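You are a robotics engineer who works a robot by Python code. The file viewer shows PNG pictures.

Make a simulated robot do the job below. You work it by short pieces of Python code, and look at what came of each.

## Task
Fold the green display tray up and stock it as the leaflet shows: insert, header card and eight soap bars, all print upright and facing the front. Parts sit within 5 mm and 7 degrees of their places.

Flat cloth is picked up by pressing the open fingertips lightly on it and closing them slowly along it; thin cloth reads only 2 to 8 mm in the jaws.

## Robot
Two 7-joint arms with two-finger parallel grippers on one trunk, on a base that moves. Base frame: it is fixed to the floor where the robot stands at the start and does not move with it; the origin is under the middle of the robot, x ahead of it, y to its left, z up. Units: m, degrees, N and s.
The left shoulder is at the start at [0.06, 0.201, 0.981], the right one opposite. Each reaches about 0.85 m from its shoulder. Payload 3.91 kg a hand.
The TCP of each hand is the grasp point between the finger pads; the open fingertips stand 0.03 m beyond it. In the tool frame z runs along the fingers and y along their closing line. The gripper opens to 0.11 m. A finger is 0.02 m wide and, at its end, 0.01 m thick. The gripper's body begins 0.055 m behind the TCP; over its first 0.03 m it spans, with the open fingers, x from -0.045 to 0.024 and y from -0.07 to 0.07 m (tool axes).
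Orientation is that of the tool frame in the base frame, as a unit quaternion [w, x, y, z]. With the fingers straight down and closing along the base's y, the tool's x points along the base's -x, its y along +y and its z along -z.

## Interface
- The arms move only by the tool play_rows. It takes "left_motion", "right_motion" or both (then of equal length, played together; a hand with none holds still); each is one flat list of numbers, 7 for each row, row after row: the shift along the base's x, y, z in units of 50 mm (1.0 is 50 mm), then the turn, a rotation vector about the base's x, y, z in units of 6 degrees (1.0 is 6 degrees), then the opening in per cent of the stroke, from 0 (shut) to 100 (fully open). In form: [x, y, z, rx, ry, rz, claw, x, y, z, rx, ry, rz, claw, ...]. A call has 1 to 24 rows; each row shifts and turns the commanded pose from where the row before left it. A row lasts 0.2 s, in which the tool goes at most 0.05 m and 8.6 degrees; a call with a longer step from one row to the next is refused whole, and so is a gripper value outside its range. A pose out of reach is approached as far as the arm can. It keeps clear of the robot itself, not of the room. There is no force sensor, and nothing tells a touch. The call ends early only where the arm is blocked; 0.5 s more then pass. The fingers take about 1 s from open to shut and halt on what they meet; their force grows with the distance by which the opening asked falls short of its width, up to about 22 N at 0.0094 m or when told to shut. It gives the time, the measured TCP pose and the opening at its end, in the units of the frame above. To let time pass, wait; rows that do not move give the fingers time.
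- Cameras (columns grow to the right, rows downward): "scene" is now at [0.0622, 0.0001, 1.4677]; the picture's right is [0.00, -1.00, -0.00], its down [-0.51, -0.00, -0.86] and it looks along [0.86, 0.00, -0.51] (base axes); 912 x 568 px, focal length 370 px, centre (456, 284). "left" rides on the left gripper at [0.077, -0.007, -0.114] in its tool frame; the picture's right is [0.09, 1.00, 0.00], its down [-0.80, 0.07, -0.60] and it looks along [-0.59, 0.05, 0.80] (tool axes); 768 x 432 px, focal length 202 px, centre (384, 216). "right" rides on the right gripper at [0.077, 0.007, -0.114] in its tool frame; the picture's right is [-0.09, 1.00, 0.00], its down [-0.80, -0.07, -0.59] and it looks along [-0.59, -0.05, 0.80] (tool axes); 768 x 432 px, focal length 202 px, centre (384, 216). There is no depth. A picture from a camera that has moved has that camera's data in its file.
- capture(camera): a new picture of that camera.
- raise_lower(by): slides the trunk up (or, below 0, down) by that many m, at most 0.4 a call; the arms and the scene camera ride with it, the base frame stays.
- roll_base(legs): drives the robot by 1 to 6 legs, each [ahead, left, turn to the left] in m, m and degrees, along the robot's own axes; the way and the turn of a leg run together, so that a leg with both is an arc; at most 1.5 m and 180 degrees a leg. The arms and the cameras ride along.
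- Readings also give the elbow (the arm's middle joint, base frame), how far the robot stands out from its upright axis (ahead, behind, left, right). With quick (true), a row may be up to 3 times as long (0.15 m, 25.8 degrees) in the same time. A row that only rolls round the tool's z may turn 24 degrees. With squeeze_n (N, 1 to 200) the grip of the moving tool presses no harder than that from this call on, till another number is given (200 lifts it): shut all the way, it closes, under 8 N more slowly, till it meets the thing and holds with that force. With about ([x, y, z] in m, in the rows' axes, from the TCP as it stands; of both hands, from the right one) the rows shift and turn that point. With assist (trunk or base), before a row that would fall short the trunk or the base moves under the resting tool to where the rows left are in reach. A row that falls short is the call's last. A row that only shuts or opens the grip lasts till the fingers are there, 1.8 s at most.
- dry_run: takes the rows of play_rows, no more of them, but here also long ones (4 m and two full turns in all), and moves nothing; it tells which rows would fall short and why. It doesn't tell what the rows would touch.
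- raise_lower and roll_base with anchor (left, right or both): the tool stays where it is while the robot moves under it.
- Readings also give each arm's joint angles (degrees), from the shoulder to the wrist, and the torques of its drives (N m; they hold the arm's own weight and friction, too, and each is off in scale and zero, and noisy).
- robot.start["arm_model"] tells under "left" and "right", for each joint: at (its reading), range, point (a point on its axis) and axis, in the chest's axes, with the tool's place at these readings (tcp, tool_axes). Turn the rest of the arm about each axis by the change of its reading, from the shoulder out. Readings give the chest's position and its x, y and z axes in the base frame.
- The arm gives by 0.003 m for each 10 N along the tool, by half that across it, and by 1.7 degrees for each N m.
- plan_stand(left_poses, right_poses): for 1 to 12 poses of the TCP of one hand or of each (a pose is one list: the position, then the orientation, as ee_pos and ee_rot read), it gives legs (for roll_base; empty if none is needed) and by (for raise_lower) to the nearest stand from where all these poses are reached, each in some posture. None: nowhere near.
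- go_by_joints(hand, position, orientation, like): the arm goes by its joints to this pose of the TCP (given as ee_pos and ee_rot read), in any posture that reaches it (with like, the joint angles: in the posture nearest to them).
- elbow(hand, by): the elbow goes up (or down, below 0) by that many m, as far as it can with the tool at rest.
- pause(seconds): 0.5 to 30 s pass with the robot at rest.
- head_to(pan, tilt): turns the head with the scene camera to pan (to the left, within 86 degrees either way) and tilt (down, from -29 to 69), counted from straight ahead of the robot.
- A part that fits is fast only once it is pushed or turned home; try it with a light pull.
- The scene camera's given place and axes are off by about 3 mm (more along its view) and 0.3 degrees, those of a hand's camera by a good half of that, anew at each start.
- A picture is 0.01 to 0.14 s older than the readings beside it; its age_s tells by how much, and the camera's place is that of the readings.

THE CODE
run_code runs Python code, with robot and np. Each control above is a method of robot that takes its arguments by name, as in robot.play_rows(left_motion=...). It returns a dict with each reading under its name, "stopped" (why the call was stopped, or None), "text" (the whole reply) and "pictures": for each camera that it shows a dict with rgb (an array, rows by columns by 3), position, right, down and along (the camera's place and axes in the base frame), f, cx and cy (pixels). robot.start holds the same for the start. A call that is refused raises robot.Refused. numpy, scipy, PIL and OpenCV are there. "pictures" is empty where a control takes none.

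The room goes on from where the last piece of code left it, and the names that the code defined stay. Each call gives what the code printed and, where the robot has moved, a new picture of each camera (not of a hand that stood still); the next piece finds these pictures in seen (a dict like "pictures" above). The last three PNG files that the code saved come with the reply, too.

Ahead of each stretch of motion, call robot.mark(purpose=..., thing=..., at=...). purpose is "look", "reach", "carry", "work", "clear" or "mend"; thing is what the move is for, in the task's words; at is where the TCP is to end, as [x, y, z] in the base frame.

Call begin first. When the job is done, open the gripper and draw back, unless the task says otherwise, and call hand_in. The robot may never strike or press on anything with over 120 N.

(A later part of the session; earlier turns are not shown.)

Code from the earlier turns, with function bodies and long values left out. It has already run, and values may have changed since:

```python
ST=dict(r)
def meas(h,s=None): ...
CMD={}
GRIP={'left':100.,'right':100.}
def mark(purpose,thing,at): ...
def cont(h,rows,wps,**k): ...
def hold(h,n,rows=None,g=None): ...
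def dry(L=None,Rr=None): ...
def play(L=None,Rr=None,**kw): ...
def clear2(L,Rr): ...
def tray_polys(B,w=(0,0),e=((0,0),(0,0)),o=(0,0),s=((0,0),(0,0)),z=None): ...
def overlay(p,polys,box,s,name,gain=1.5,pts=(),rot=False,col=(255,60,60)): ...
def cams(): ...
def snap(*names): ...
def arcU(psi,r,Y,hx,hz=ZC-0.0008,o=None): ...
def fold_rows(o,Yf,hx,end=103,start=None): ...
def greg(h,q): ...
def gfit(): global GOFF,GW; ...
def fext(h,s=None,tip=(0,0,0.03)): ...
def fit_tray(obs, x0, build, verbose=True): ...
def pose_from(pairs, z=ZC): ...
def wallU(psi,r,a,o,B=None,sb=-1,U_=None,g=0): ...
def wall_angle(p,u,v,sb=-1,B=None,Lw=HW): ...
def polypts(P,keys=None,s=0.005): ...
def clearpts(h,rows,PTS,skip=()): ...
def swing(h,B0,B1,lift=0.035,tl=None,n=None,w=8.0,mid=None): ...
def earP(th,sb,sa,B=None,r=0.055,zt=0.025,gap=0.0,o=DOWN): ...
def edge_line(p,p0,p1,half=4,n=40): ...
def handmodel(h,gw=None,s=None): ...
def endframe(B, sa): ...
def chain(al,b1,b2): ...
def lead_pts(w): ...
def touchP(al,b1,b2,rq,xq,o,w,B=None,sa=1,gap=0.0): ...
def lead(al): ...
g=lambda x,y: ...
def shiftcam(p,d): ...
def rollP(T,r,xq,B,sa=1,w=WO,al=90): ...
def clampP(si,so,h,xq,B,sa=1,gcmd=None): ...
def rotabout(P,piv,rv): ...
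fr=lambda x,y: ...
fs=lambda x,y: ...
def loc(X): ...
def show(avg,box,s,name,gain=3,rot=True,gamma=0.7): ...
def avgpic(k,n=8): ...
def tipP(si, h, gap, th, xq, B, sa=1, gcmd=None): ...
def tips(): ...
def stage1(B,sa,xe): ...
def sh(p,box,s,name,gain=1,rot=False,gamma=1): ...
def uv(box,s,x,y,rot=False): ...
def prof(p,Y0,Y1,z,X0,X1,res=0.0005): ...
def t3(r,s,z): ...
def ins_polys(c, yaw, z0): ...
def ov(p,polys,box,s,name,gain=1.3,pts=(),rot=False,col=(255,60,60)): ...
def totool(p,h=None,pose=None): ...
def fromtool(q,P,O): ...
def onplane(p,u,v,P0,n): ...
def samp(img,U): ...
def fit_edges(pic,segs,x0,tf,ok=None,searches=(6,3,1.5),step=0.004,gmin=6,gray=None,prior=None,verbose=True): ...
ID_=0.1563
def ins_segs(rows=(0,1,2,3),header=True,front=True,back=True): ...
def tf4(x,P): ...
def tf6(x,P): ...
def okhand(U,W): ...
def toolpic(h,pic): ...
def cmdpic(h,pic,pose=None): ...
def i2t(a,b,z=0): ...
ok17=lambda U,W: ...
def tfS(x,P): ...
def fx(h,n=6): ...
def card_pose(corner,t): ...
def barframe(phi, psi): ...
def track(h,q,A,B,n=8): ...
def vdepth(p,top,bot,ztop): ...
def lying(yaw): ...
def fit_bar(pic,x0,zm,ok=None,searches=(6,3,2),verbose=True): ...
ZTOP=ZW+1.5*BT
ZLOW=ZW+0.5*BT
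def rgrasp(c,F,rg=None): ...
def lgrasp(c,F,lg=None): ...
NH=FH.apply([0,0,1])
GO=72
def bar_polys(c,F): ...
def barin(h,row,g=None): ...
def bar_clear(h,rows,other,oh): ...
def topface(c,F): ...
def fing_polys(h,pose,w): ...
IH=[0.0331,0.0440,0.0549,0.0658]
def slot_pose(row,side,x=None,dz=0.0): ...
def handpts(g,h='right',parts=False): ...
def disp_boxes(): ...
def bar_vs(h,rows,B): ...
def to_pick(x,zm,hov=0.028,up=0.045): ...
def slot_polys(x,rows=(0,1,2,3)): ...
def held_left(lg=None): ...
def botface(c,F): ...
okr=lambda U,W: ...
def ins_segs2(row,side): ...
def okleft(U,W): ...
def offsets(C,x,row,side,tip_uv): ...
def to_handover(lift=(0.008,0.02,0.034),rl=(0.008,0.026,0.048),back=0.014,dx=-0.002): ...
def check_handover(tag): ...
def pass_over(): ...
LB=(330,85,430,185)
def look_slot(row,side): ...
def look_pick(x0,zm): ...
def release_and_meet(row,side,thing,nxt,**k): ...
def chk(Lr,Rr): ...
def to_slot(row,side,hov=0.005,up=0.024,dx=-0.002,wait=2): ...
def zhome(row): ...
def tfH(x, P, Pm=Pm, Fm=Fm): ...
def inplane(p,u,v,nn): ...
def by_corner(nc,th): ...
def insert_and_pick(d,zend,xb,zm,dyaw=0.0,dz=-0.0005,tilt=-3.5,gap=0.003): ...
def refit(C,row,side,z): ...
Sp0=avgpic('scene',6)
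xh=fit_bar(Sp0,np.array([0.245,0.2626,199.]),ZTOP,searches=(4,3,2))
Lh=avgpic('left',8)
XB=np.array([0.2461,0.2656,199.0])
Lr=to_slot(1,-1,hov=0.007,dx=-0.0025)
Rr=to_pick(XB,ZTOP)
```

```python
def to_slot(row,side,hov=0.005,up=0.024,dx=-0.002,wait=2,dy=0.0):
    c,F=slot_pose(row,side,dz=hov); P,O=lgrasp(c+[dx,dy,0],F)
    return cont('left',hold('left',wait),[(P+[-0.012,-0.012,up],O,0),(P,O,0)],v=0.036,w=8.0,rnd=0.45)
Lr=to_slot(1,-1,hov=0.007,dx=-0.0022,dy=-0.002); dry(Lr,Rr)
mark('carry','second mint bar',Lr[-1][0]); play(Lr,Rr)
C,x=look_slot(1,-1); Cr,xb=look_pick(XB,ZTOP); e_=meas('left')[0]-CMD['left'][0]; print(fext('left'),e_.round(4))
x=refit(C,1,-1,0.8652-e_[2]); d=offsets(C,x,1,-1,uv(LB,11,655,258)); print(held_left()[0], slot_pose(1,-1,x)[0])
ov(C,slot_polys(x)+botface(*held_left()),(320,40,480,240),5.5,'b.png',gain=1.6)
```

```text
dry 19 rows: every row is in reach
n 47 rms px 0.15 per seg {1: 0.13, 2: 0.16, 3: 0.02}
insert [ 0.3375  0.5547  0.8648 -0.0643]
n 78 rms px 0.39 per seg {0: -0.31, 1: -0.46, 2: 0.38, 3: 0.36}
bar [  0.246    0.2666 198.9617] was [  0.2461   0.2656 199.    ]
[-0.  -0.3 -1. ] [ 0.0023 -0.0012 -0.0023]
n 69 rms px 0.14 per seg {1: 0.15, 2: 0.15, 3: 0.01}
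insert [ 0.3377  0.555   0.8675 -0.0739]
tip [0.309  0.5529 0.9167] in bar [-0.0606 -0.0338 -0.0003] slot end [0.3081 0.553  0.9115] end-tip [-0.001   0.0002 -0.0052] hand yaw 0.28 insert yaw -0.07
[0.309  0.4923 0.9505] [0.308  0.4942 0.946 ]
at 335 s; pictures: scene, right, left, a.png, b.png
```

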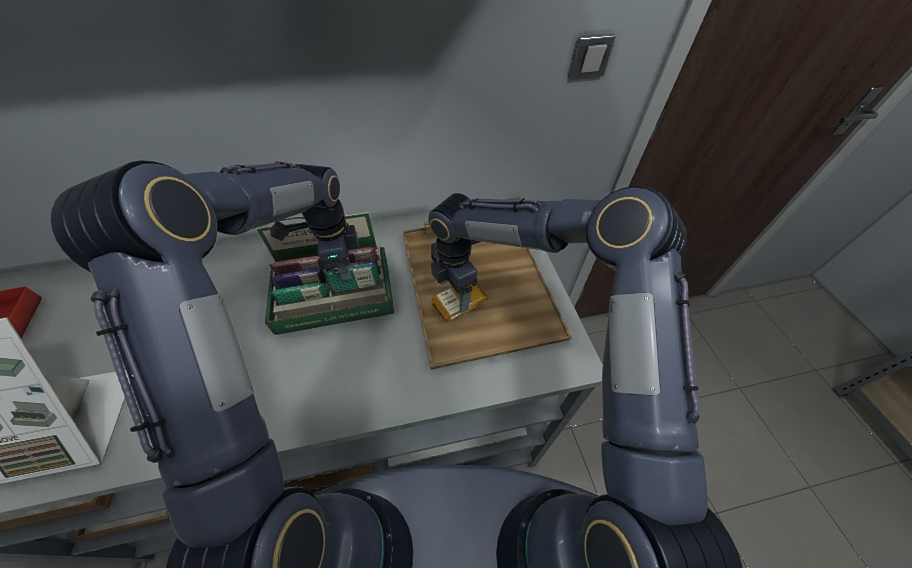

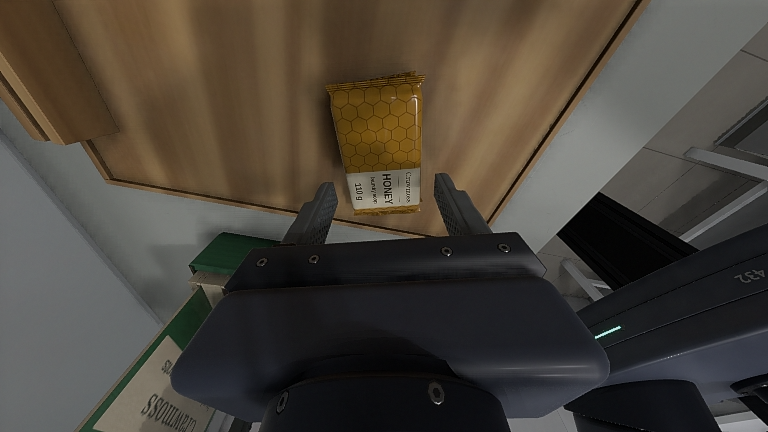

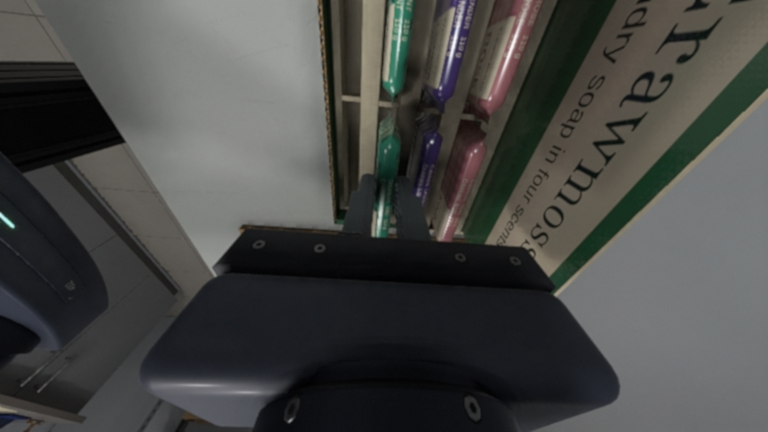

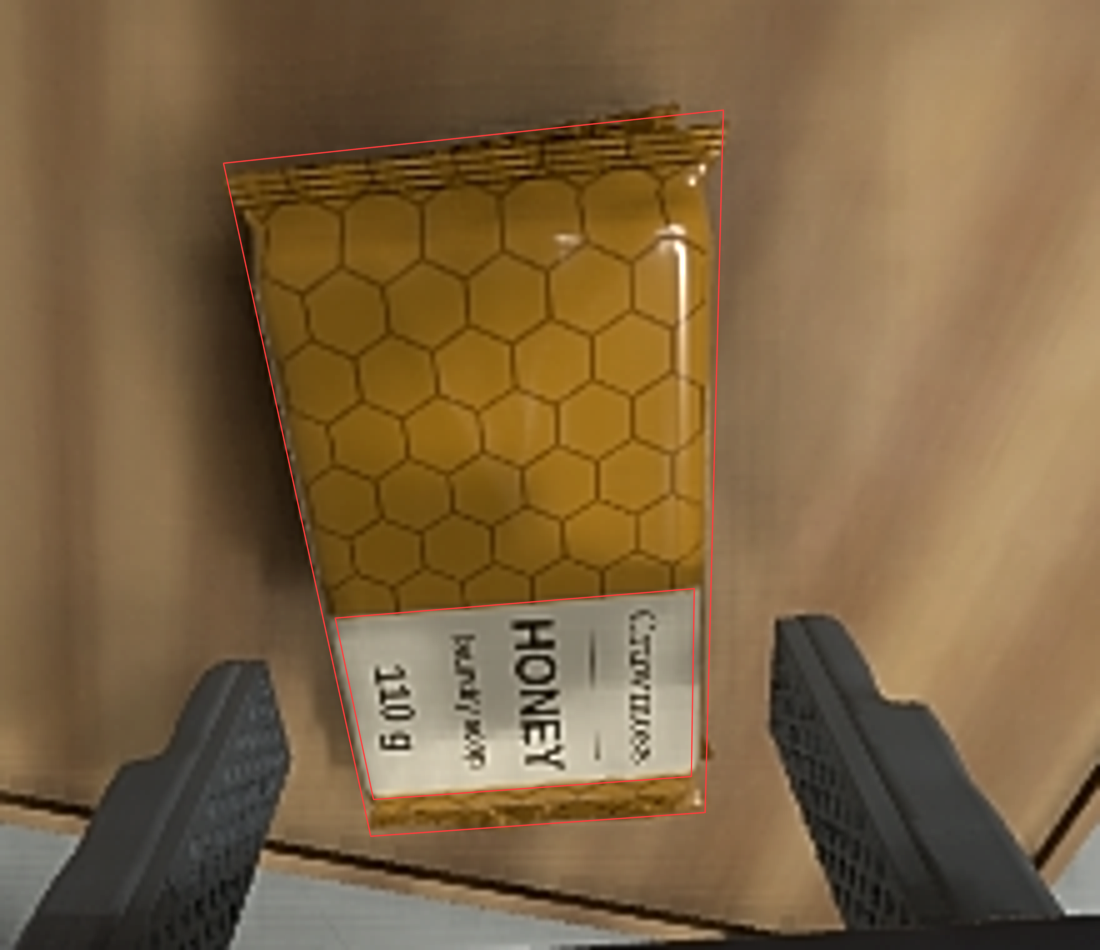

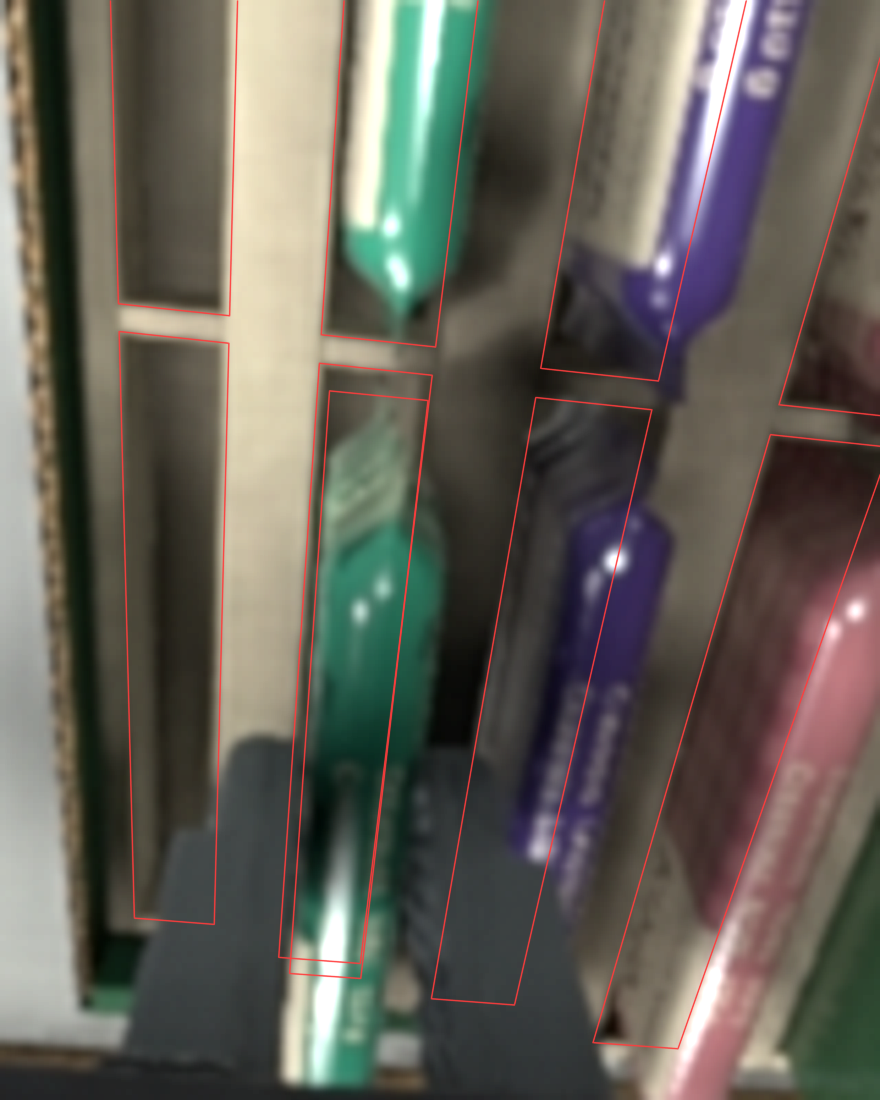

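```python
mark('carry','second mint bar',np.r_[CMD['left'][0][:2],zhome(1)])
ok=insert_and_pick([-0.0009,-0.0008],zhome(1)+0.002,xb,ZTOP,dyaw=-0.25,gap=0.0042)
```

```text
left [-0.1  0.2 -1.5] [ 0.0024 -0.0009 -0.0021] right [-0.4 -0.3 -0.6]
left [ 0.2  0.  -1. ] [ 0.0013 -0.0012 -0.0037] z 0.9635 right grip 0.0685
at 337 s; pictures: scene, right, left
```

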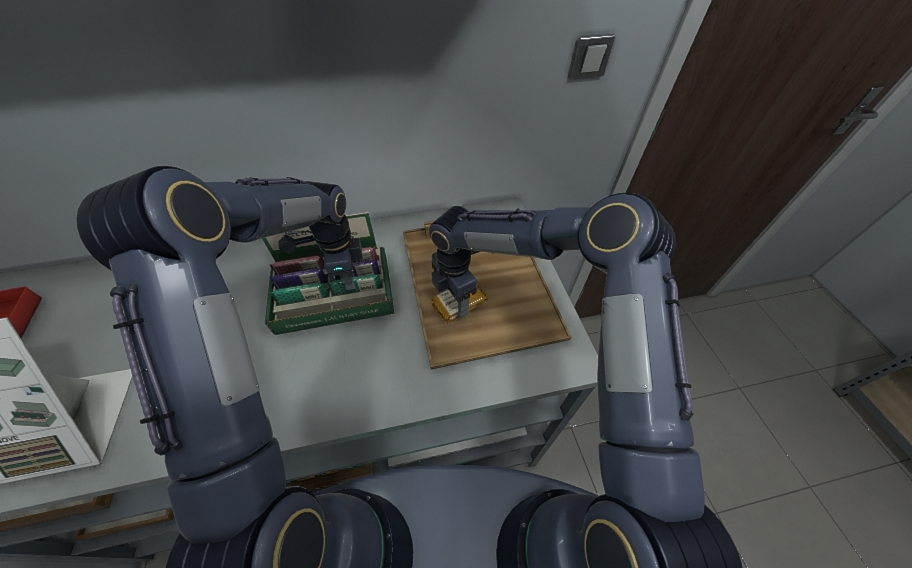

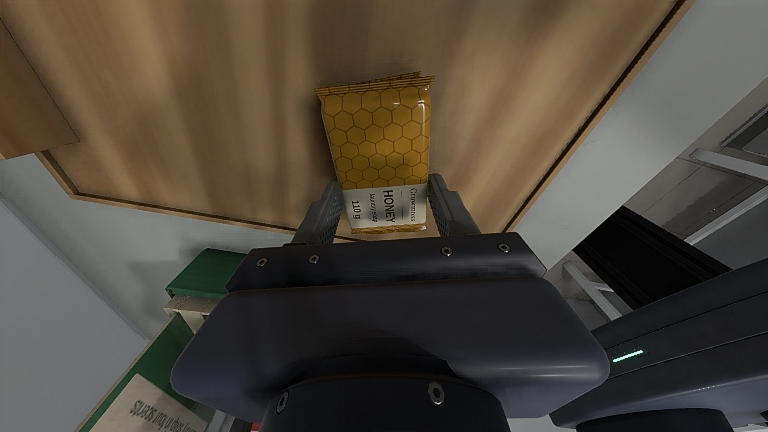

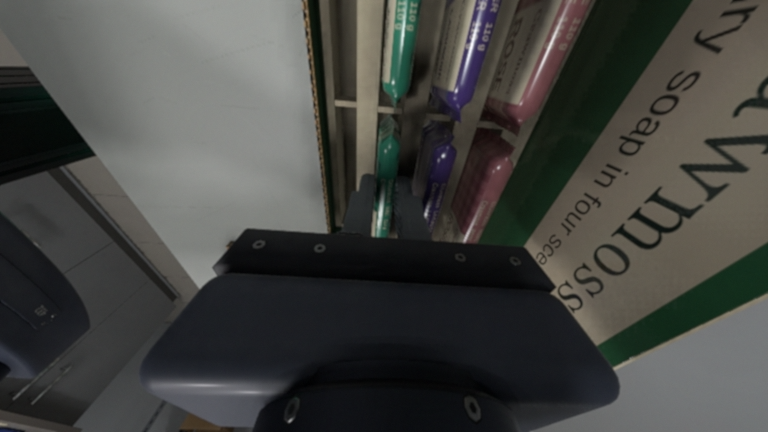

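```python
Lr,Rr=release_and_meet(1,-1,'second mint bar','first honey bar'); print(len(Lr)); dry(Lr,Rr)
```

```text
hand-hand (0.008, 23, array([-0.01 , -0.023,  0.03 ]), array([0.01 , 0.014, 0.002]))
bar-hand mm [167, 166, 165, 154, 142, 132, 119, 102, 85, 69, 57, 49, 46, 47, 46, 43, 38, 31, 25, 21, 12, 9, 9, 9] lowest [0.892, 0.91, 0.932, 0.932, 0.93, 0.93, 0.929, 0.929]
{('bar2-1', 'fing'): (0.0104, 0), ('bar1-1', 'fing'): (0.0185, 0)}
bar vs {}
24
dry 24 rows: every row is in reach
at 338 s; pictures: scene, left
```

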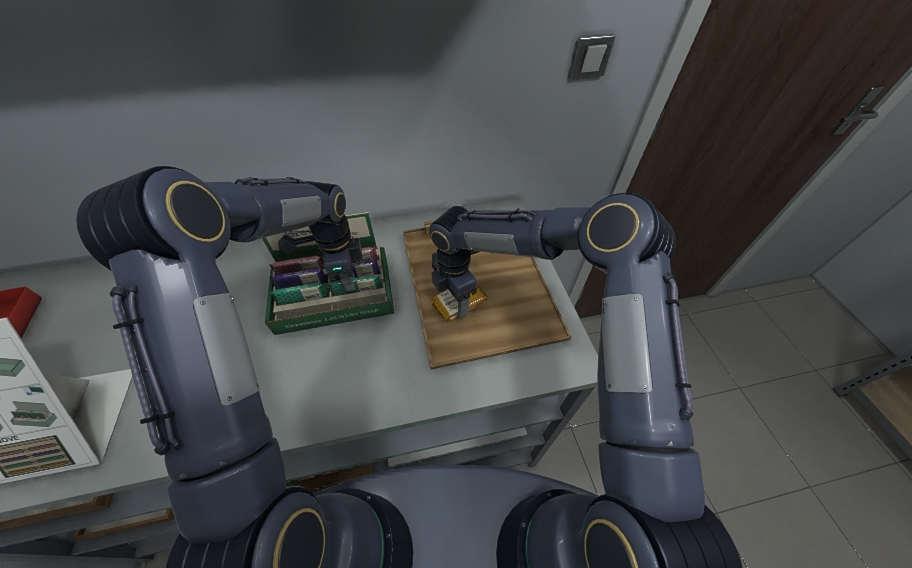

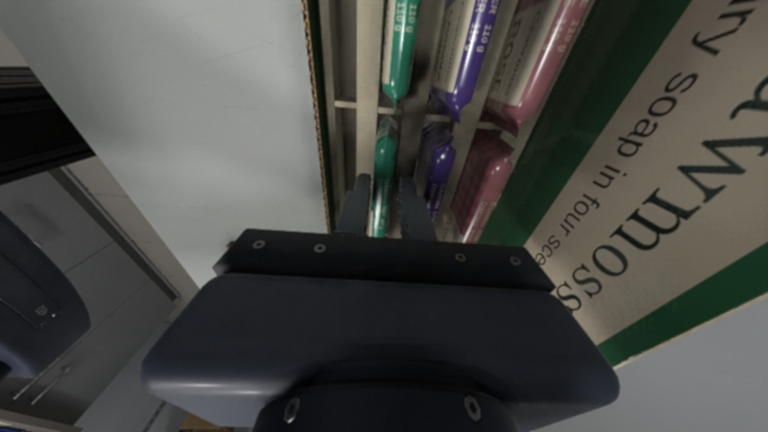

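```python
play(Lr,Rr); L,S=check_handover(''); print(ST['right_grip_width'],ST['left_grip_width'])
Rp=avgpic('right',6)
ov(S,bar_polys(np.array([0.2449,0.2626,ZLOW]),lying(203)),(400,250,570,370),6,'b.png',gain=1.5)
```

```text
0.0685 0.0343
at 343 s; pictures: scene, right, left, a.png, b.png
```

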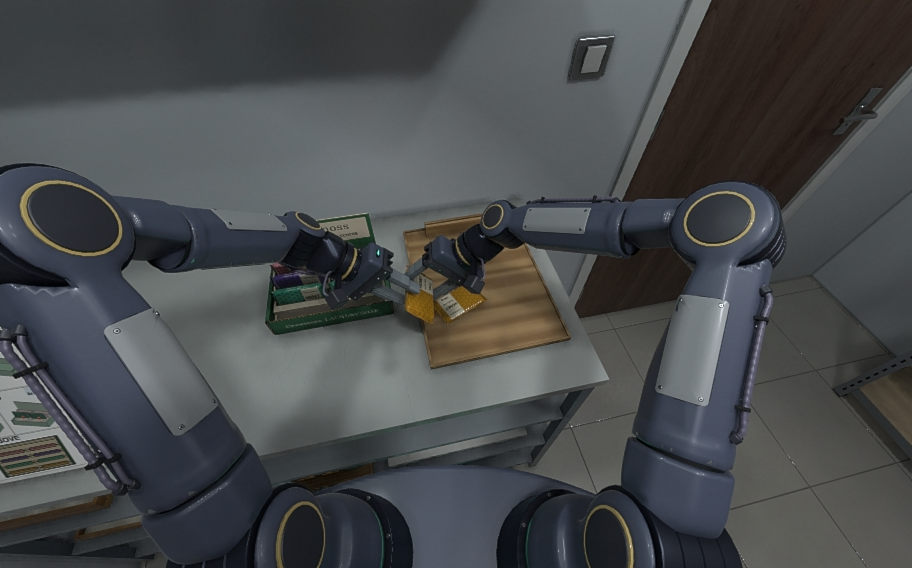

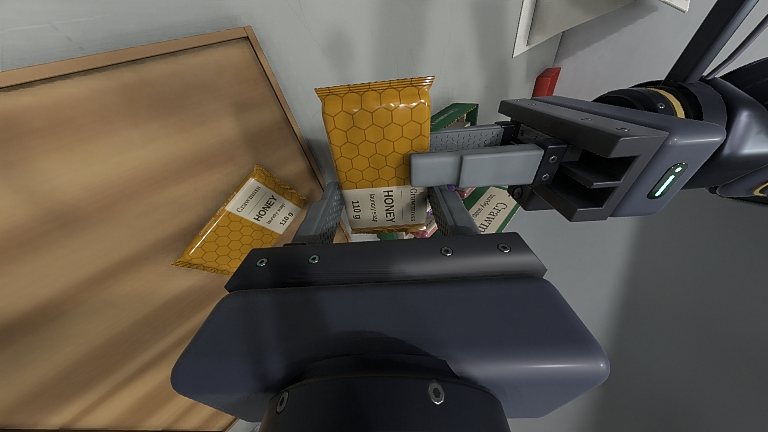

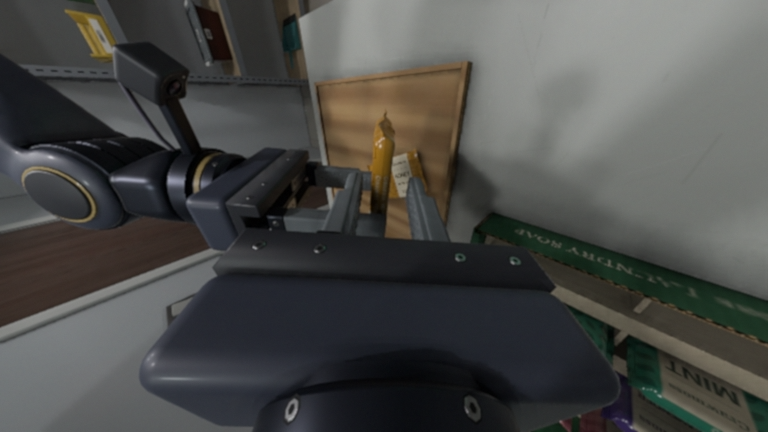

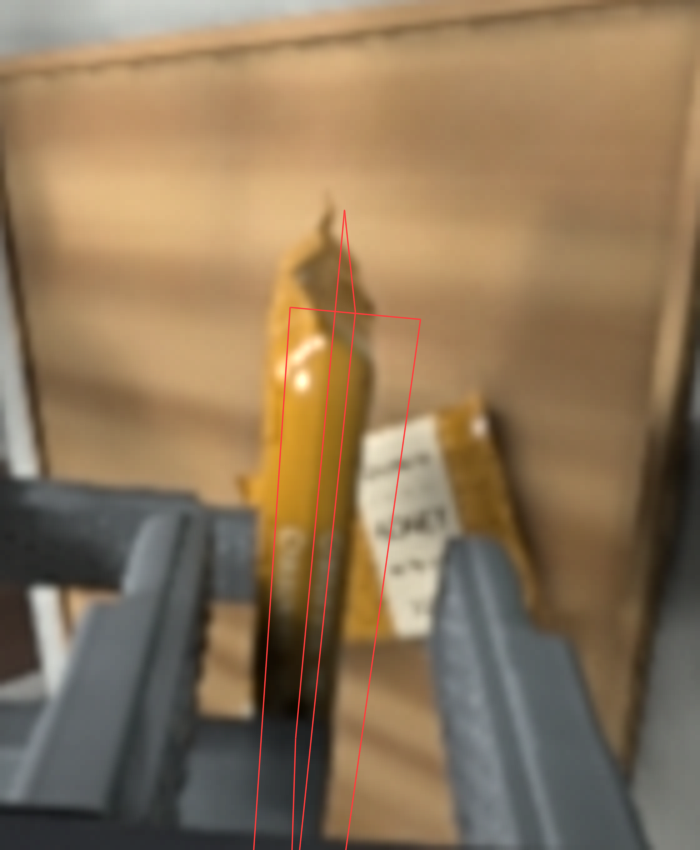

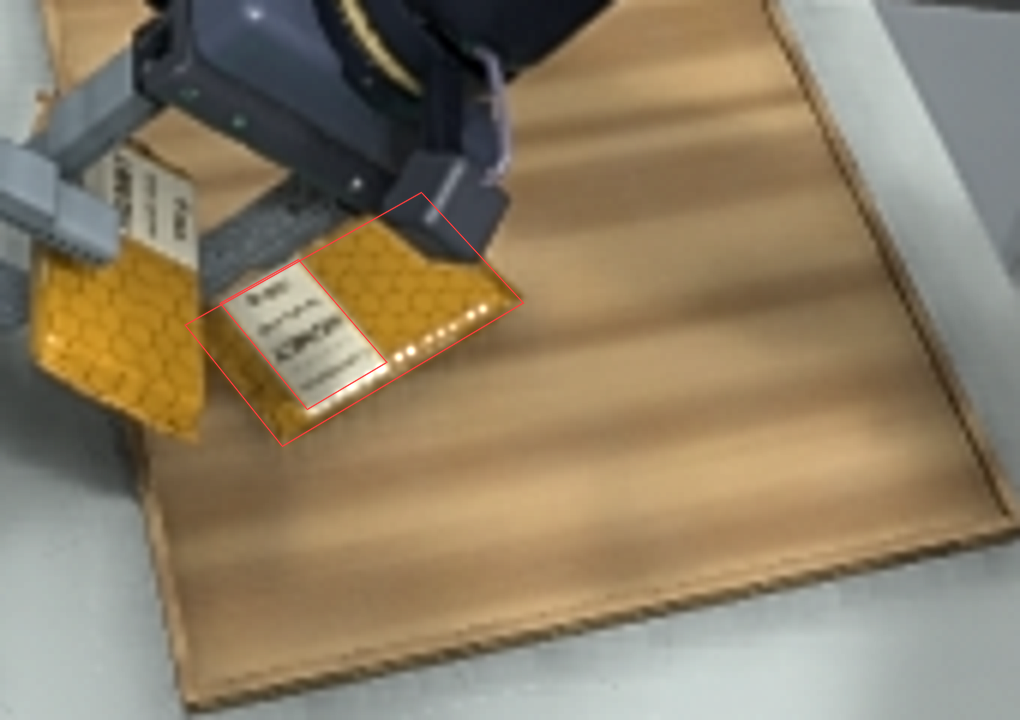

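```python
mark('carry','first honey bar',lgrasp(*slot_pose(0,1,dz=0.007))[0])
def pass_over2(sh_):
    p,o=CMD['left']; p=p+NH*sh_
    play([(p,o,GRIP['left']),(p,o,0)]); w=ST['left_grip_width']
    if w>0.019: play(hold('left',1)); w=ST['left_grip_width']
    assert 0.012<w<0.019, w
    play(None,hold('right',1,g=GO)); wr=ST['right_grip_width']
    if wr<0.076: play(None,hold('right',1))
    print('left',ST['left_grip_width'],'right',ST['right_grip_width'])
pass_over2(0.0022)
Lh=avgpic('left',8); ov(cmdpic('left',Lh),botface(*held_left())+topface(*held_left()),LB,11,'c.png',gain=1.5)
def to_slot0(side,hov=0.007,dx=-0.0029,dy=-0.002,wait=2):
    c,F=slot_pose(0,side,dz=hov); P,O=lgrasp(c+[dx,dy,0],F)
    return cont('left',hold('left',wait),[(P+[-0.001,-0.006,0.036],O,0),(P,O,0)],v=0.036,w=8.0,rnd=0.35)
XB=np.array([0.2460,0.2666,203.0])
Lr=to_slot0(1); Rr=to_pick(XB,ZLOW,hov=0.044); chk(Lr,Rr)
for r in Lr[-6:]:
    B_=barin('left',r); print(r[0].round(4),B_.min(0).round(4),B_.max(0).round(4))
```

```text
left 0.0154 right 0.0794
16 20
dry 20 rows: every row is in reach
hand-hand (0.0071, 0, array([-0.01 , -0.   ,  0.002]), array([0.01 , 0.045, 0.03 ]))
bar-hand mm [5, 14, 17, 27, 41, 56, 72, 87, 105, 127, 150, 177, 204, 227, 244, 245, 236, 228, 220, 216] lowest [0.972, 0.972, 0.969, 0.964, 0.959, 0.954, 0.95, 0.946]
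{('bar1+1', 'fing'): (0.0175, 15)}
bar vs {'wall': (-0.0114, 15), 'st0': (0.0075, 15), 'st1': (0.0027, 15), 'bar1+1': (0.0174, 15), 'bar1-1': (0.0182, 15)}
right lowest [0.944, 0.942, 0.939, 0.932, 0.915]
[0.2492 0.5523 1.0268] [0.2112 0.47   0.9401] [0.2825 0.5941 1.0245]
[0.2558 0.5711 1.0258] [0.2252 0.4913 0.9395] [0.2824 0.615  1.021 ]
[0.2625 0.5898 1.0248] [0.24   0.5134 0.9396] [0.282  0.6351 1.0171]
[0.2692 0.6086 1.0237] [0.2556 0.5362 0.9403] [0.2815 0.6544 1.0128]
[0.2736 0.6229 1.0039] [0.2656 0.5531 0.9219] [0.2818 0.6687 0.9909]
[0.2741 0.6257 0.9871] [0.266  0.5559 0.9051] [0.2823 0.6715 0.9741]
at 346 s; pictures: scene, right, left, c.png
```

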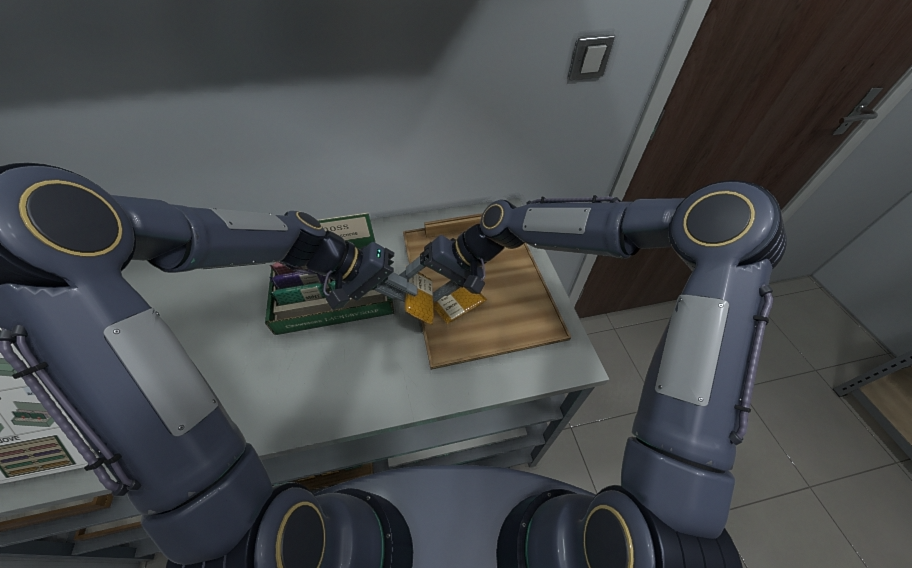

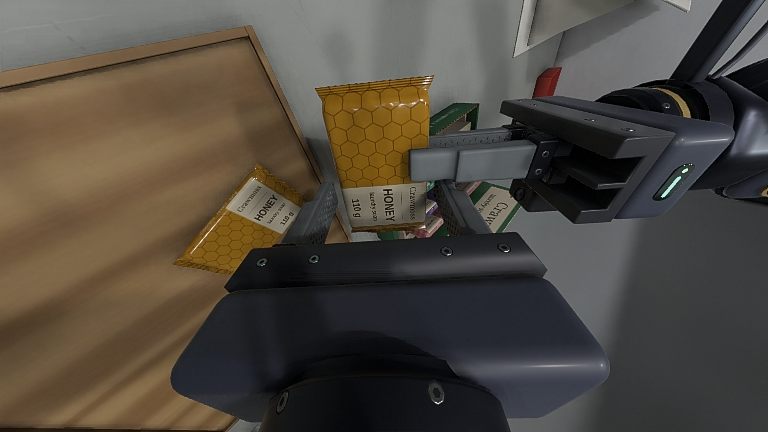

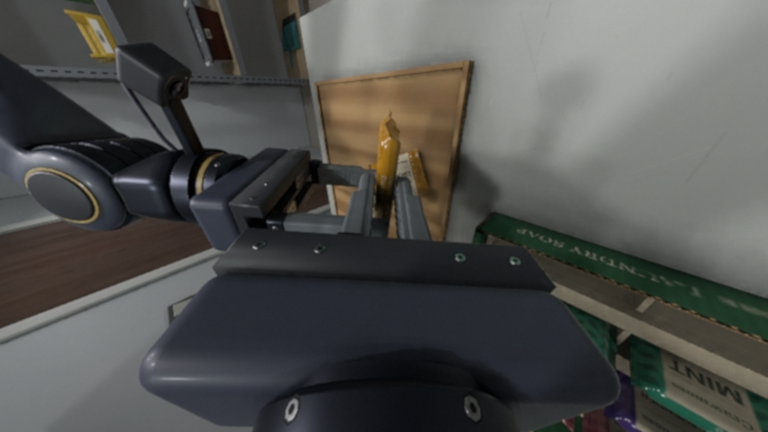

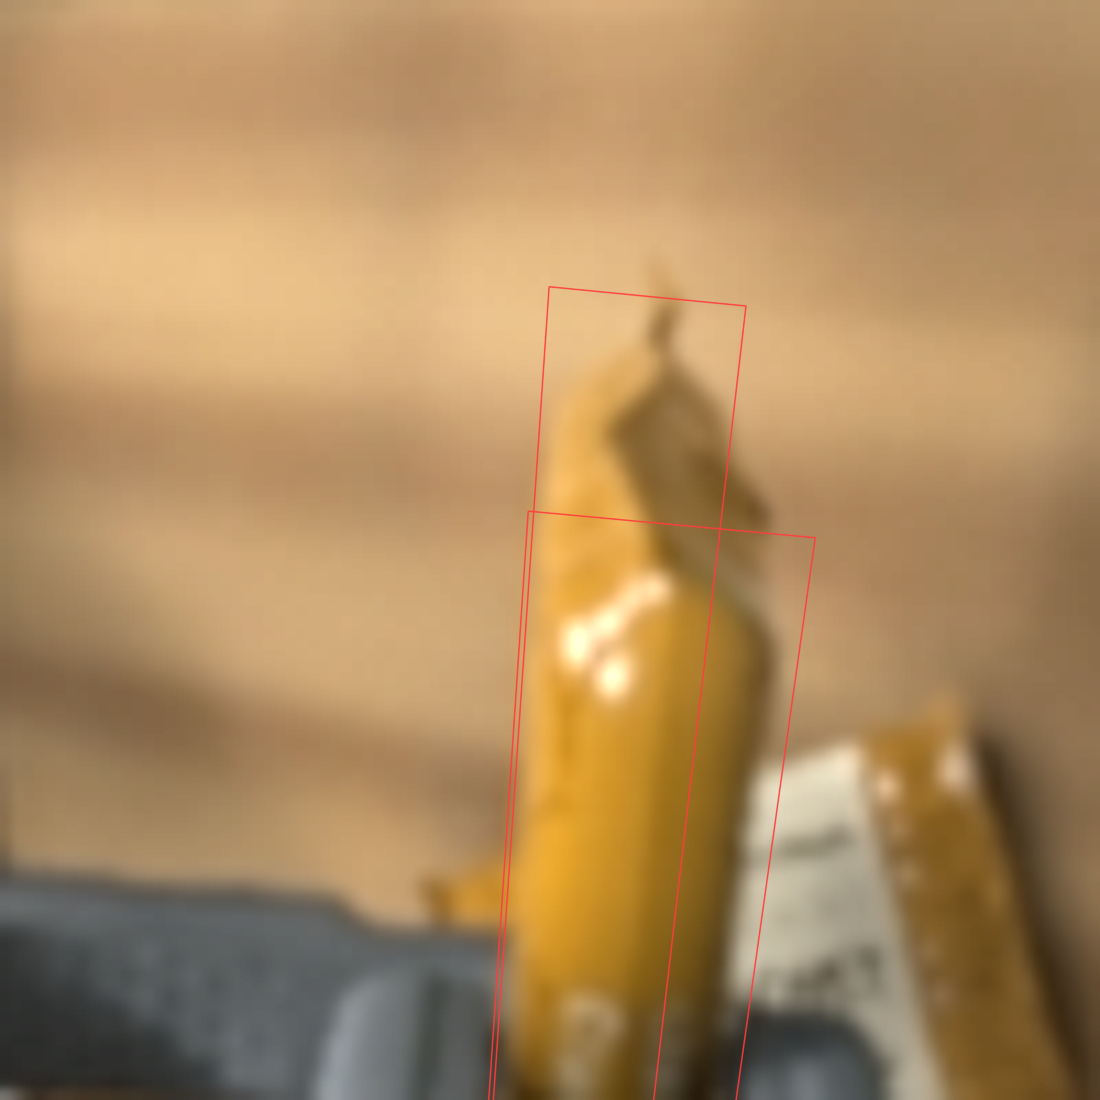

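```python
mark('carry','first honey bar',Lr[-1][0]); play(Lr,Rr)
Lp=avgpic('left',10); C=cmdpic('left',Lp); Cr,xb=look_pick(XB,ZLOW); e_=meas('left')[0]-CMD['left'][0]; print(fext('left'),e_.round(4))
x=np.array([0.3377,0.5558,0.868,0.1])
ov(C,slot_polys(x)+botface(*held_left()),(340,70,500,240),6.5,'b.png',gain=1.6)
ov(C,[],(340,70,500,240),6.5,'c.png',gain=1.6)
```

```text
n 78 rms px 0.4 per seg {0: -0.27, 1: -0.37, 2: 0.39, 3: 0.45}
bar [  0.2468   0.2668 203.0542] was [  0.246    0.2666 203.    ]
[-0.5  0.1 -1.5] [ 0.0015 -0.0008 -0.0027]
at 351 s; pictures: scene, right, left, a.png, b.png, c.png
```

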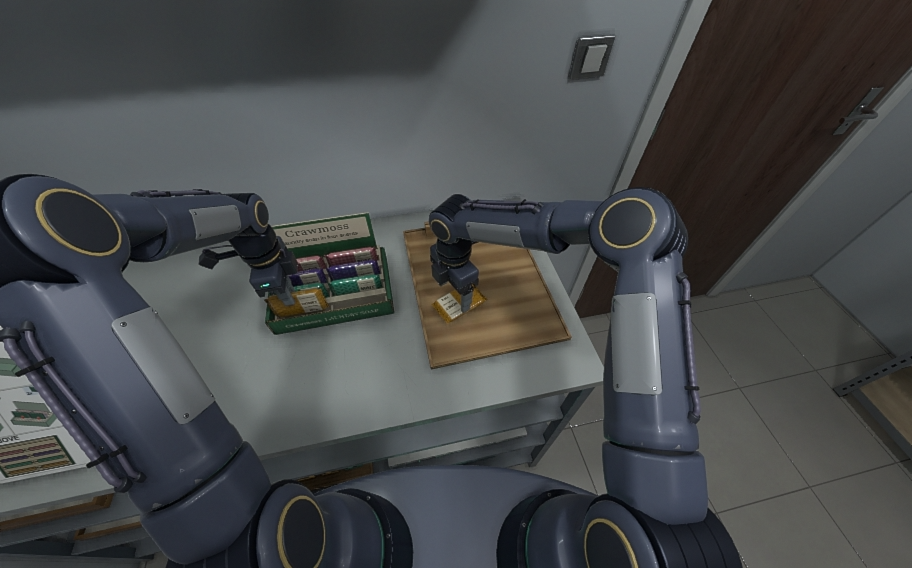

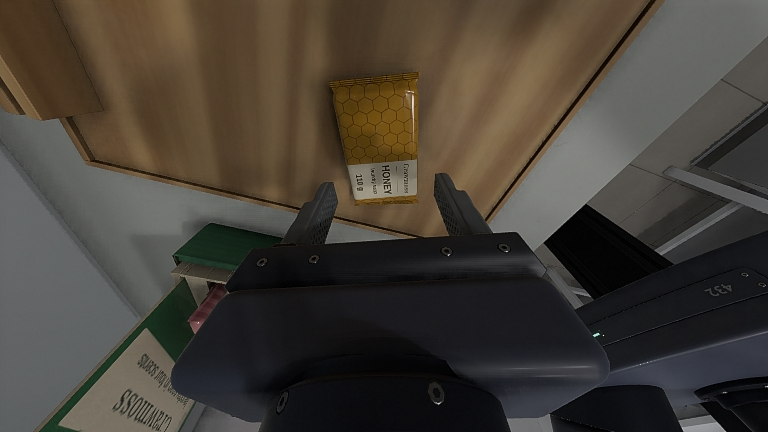

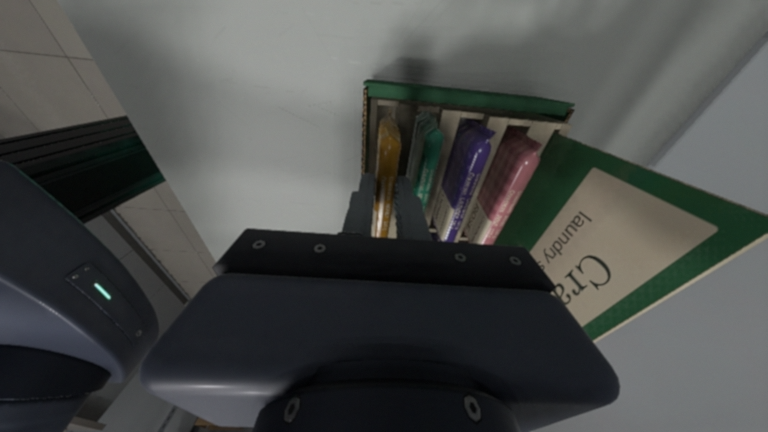

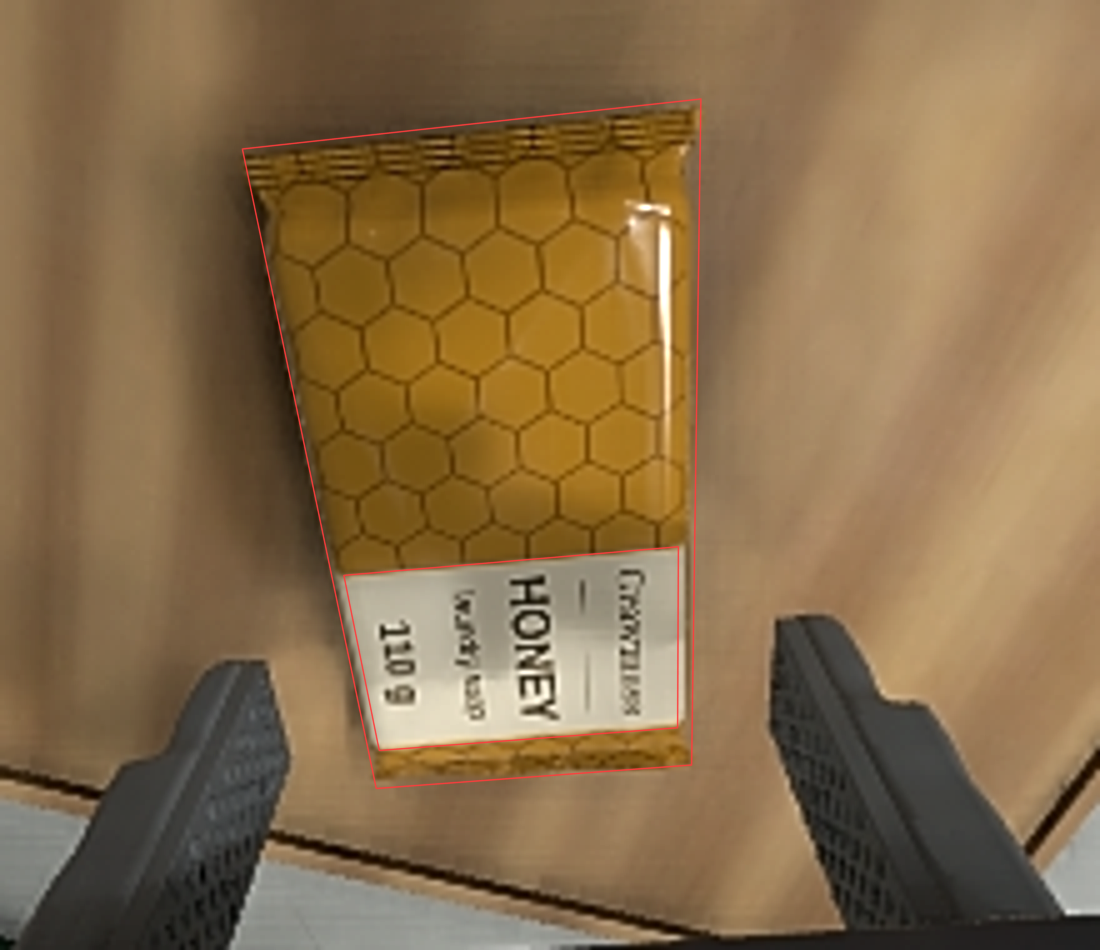

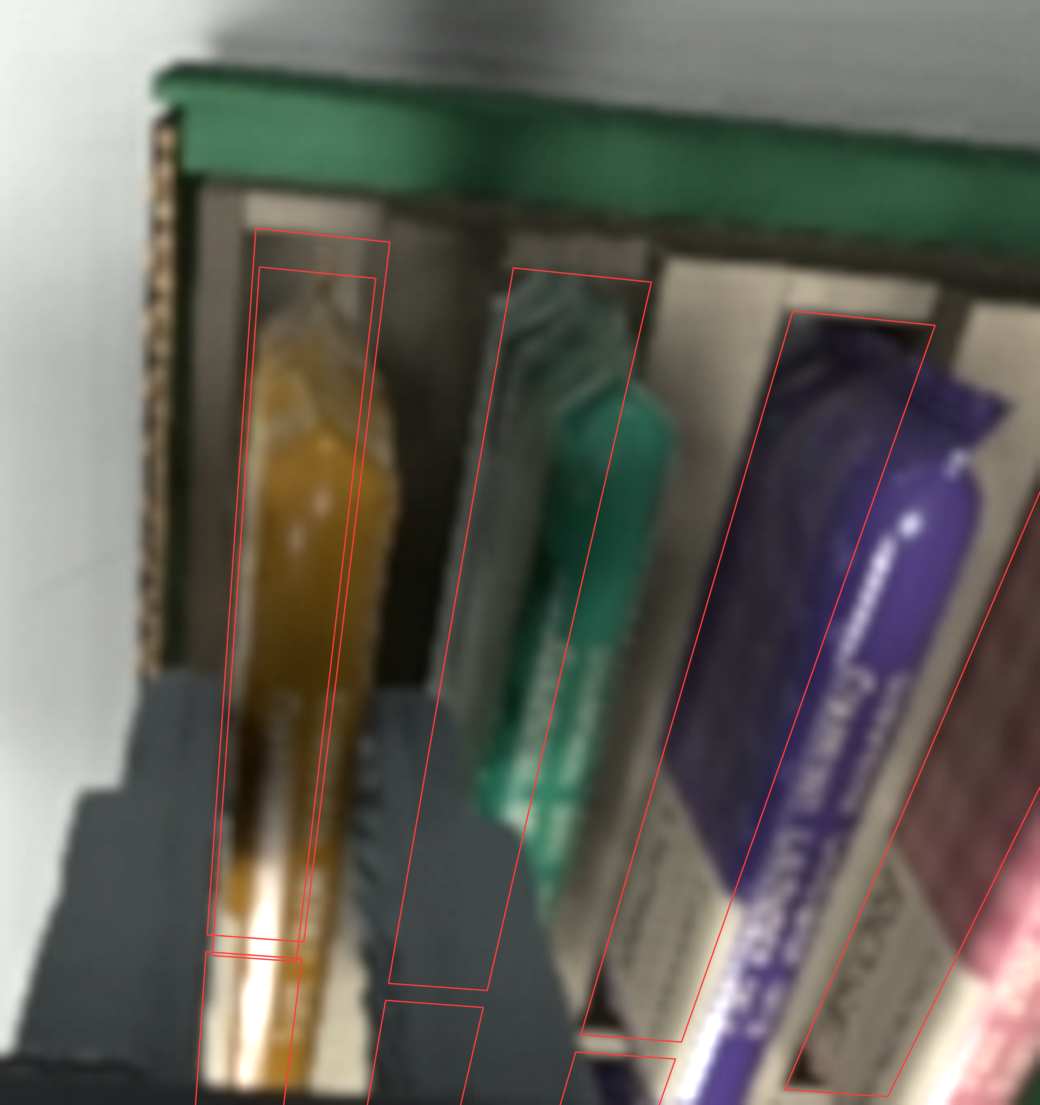

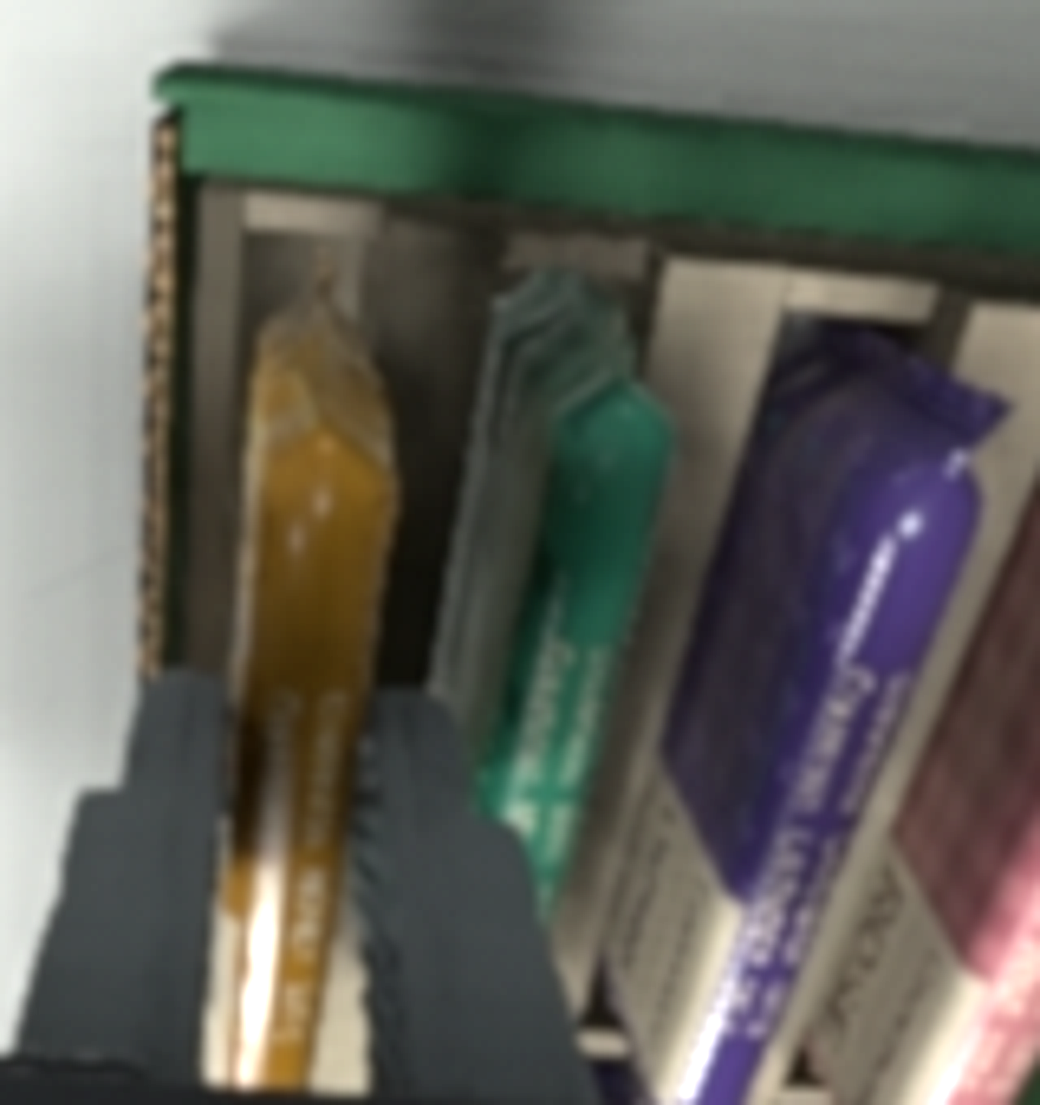

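```python
from scipy.optimize import least_squares
o_=ID_/2
def segs0(side):
    S=[]
    for k in range(3):
        s0=0.0058+0.0336*k-o_; z=IH[k]
        if side>0:
            S.append(((s0+0.003,0.1197,z),(s0+(0.009 if k<2 else 0.015),0.1197,z),(0,1,0)))
    s0=0.0058-o_
    if side>0:
        S.append(((s0,0.104,IH[0]),(s0,0.118,IH[0]),(-1,0,0)))
        s0=0.0058+0.0672-o_; S.append(((s0,0.095,IH[2]),(s0,0.118,IH[2]),(-1,0,0)))
        S.append(((0.0576-o_,0.10,IH[2]),(0.0576-o_,0.122,IH[2]),(1,0,0)))
    return S
x=fit_edges(C,segs0(1),np.array([0.3364,0.5558,0.868,0.1]),tf4,None,searches=(2.5,2,2),gmin=2,step=0.0015,prior=lambda x:[(x[2]-0.868)*2e3,(x[3]-0.1)*5]); print(x.round(4))
d=offsets(C,x,0,1,uv(LB,11,656,258)); print(held_left()[0], slot_pose(0,1,x)[0])
ov(C,slot_polys(x)+botface(*held_left()),(355,85,475,165),9,'b.png',gain=2)
```

```text
n 47 rms px 0.36 per seg {0: 0.0, 1: -0.68, 2: 0.07, 3: -0.25, 4: 0.07, 5: -0.12}
[0.3361 0.5561 0.8688 0.0828]
tip [0.2742 0.6743 0.9058] in bar [-0.0606 -0.0338 -0.0003] slot end [0.2727 0.6757 0.9019] end-tip [-0.0015  0.0014 -0.0039] hand yaw 0.28 insert yaw 0.08
[0.2742 0.6137 0.9396] [0.2728 0.6168 0.9364]
at 351 s; pictures: b.png
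```

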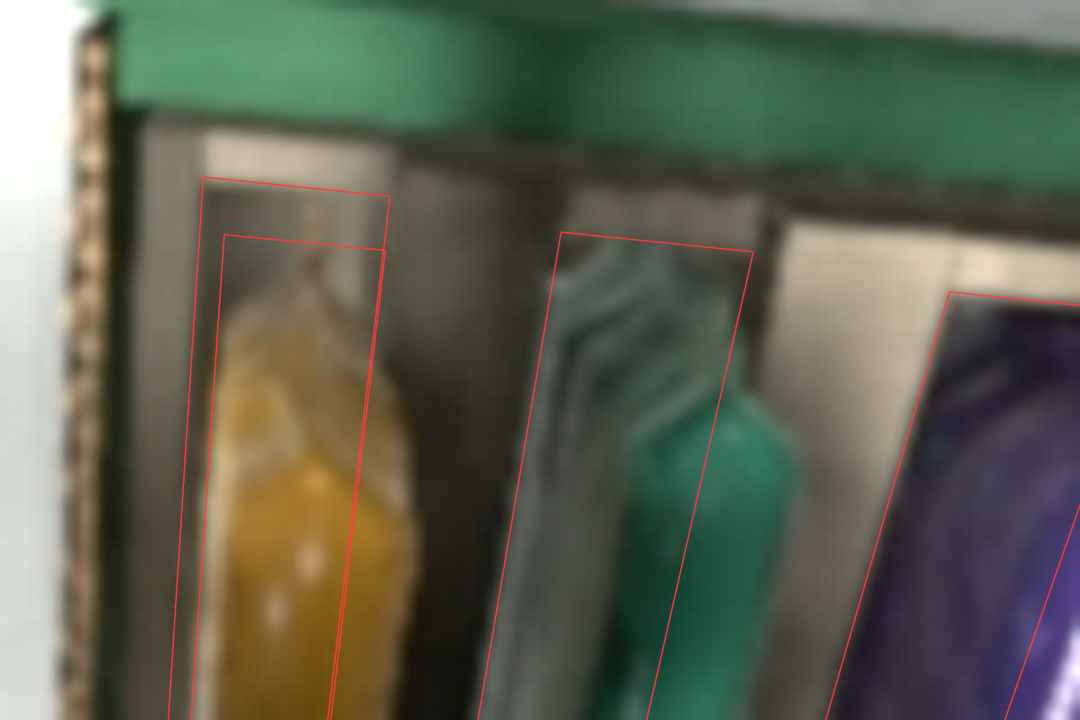

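```python
mark('carry','first honey bar',np.r_[CMD['left'][0][:2],zhome(0)])
ok=insert_and_pick([-0.0013,0.0001],zhome(0)+0.003,xb,ZLOW,dyaw=-0.15,gap=0.0035,dz=0.0)
```

```text
left [-0.3 -0.  -0. ] [ 0.0036 -0.001  -0.0027] right [-0.3  0.2  0. ]
left [ 0.5 -0.3 -1.1] [ 0.0028 -0.0015 -0.0038] z 0.9536 right grip 0.0682
at 354 s; pictures: scene, right, left
```

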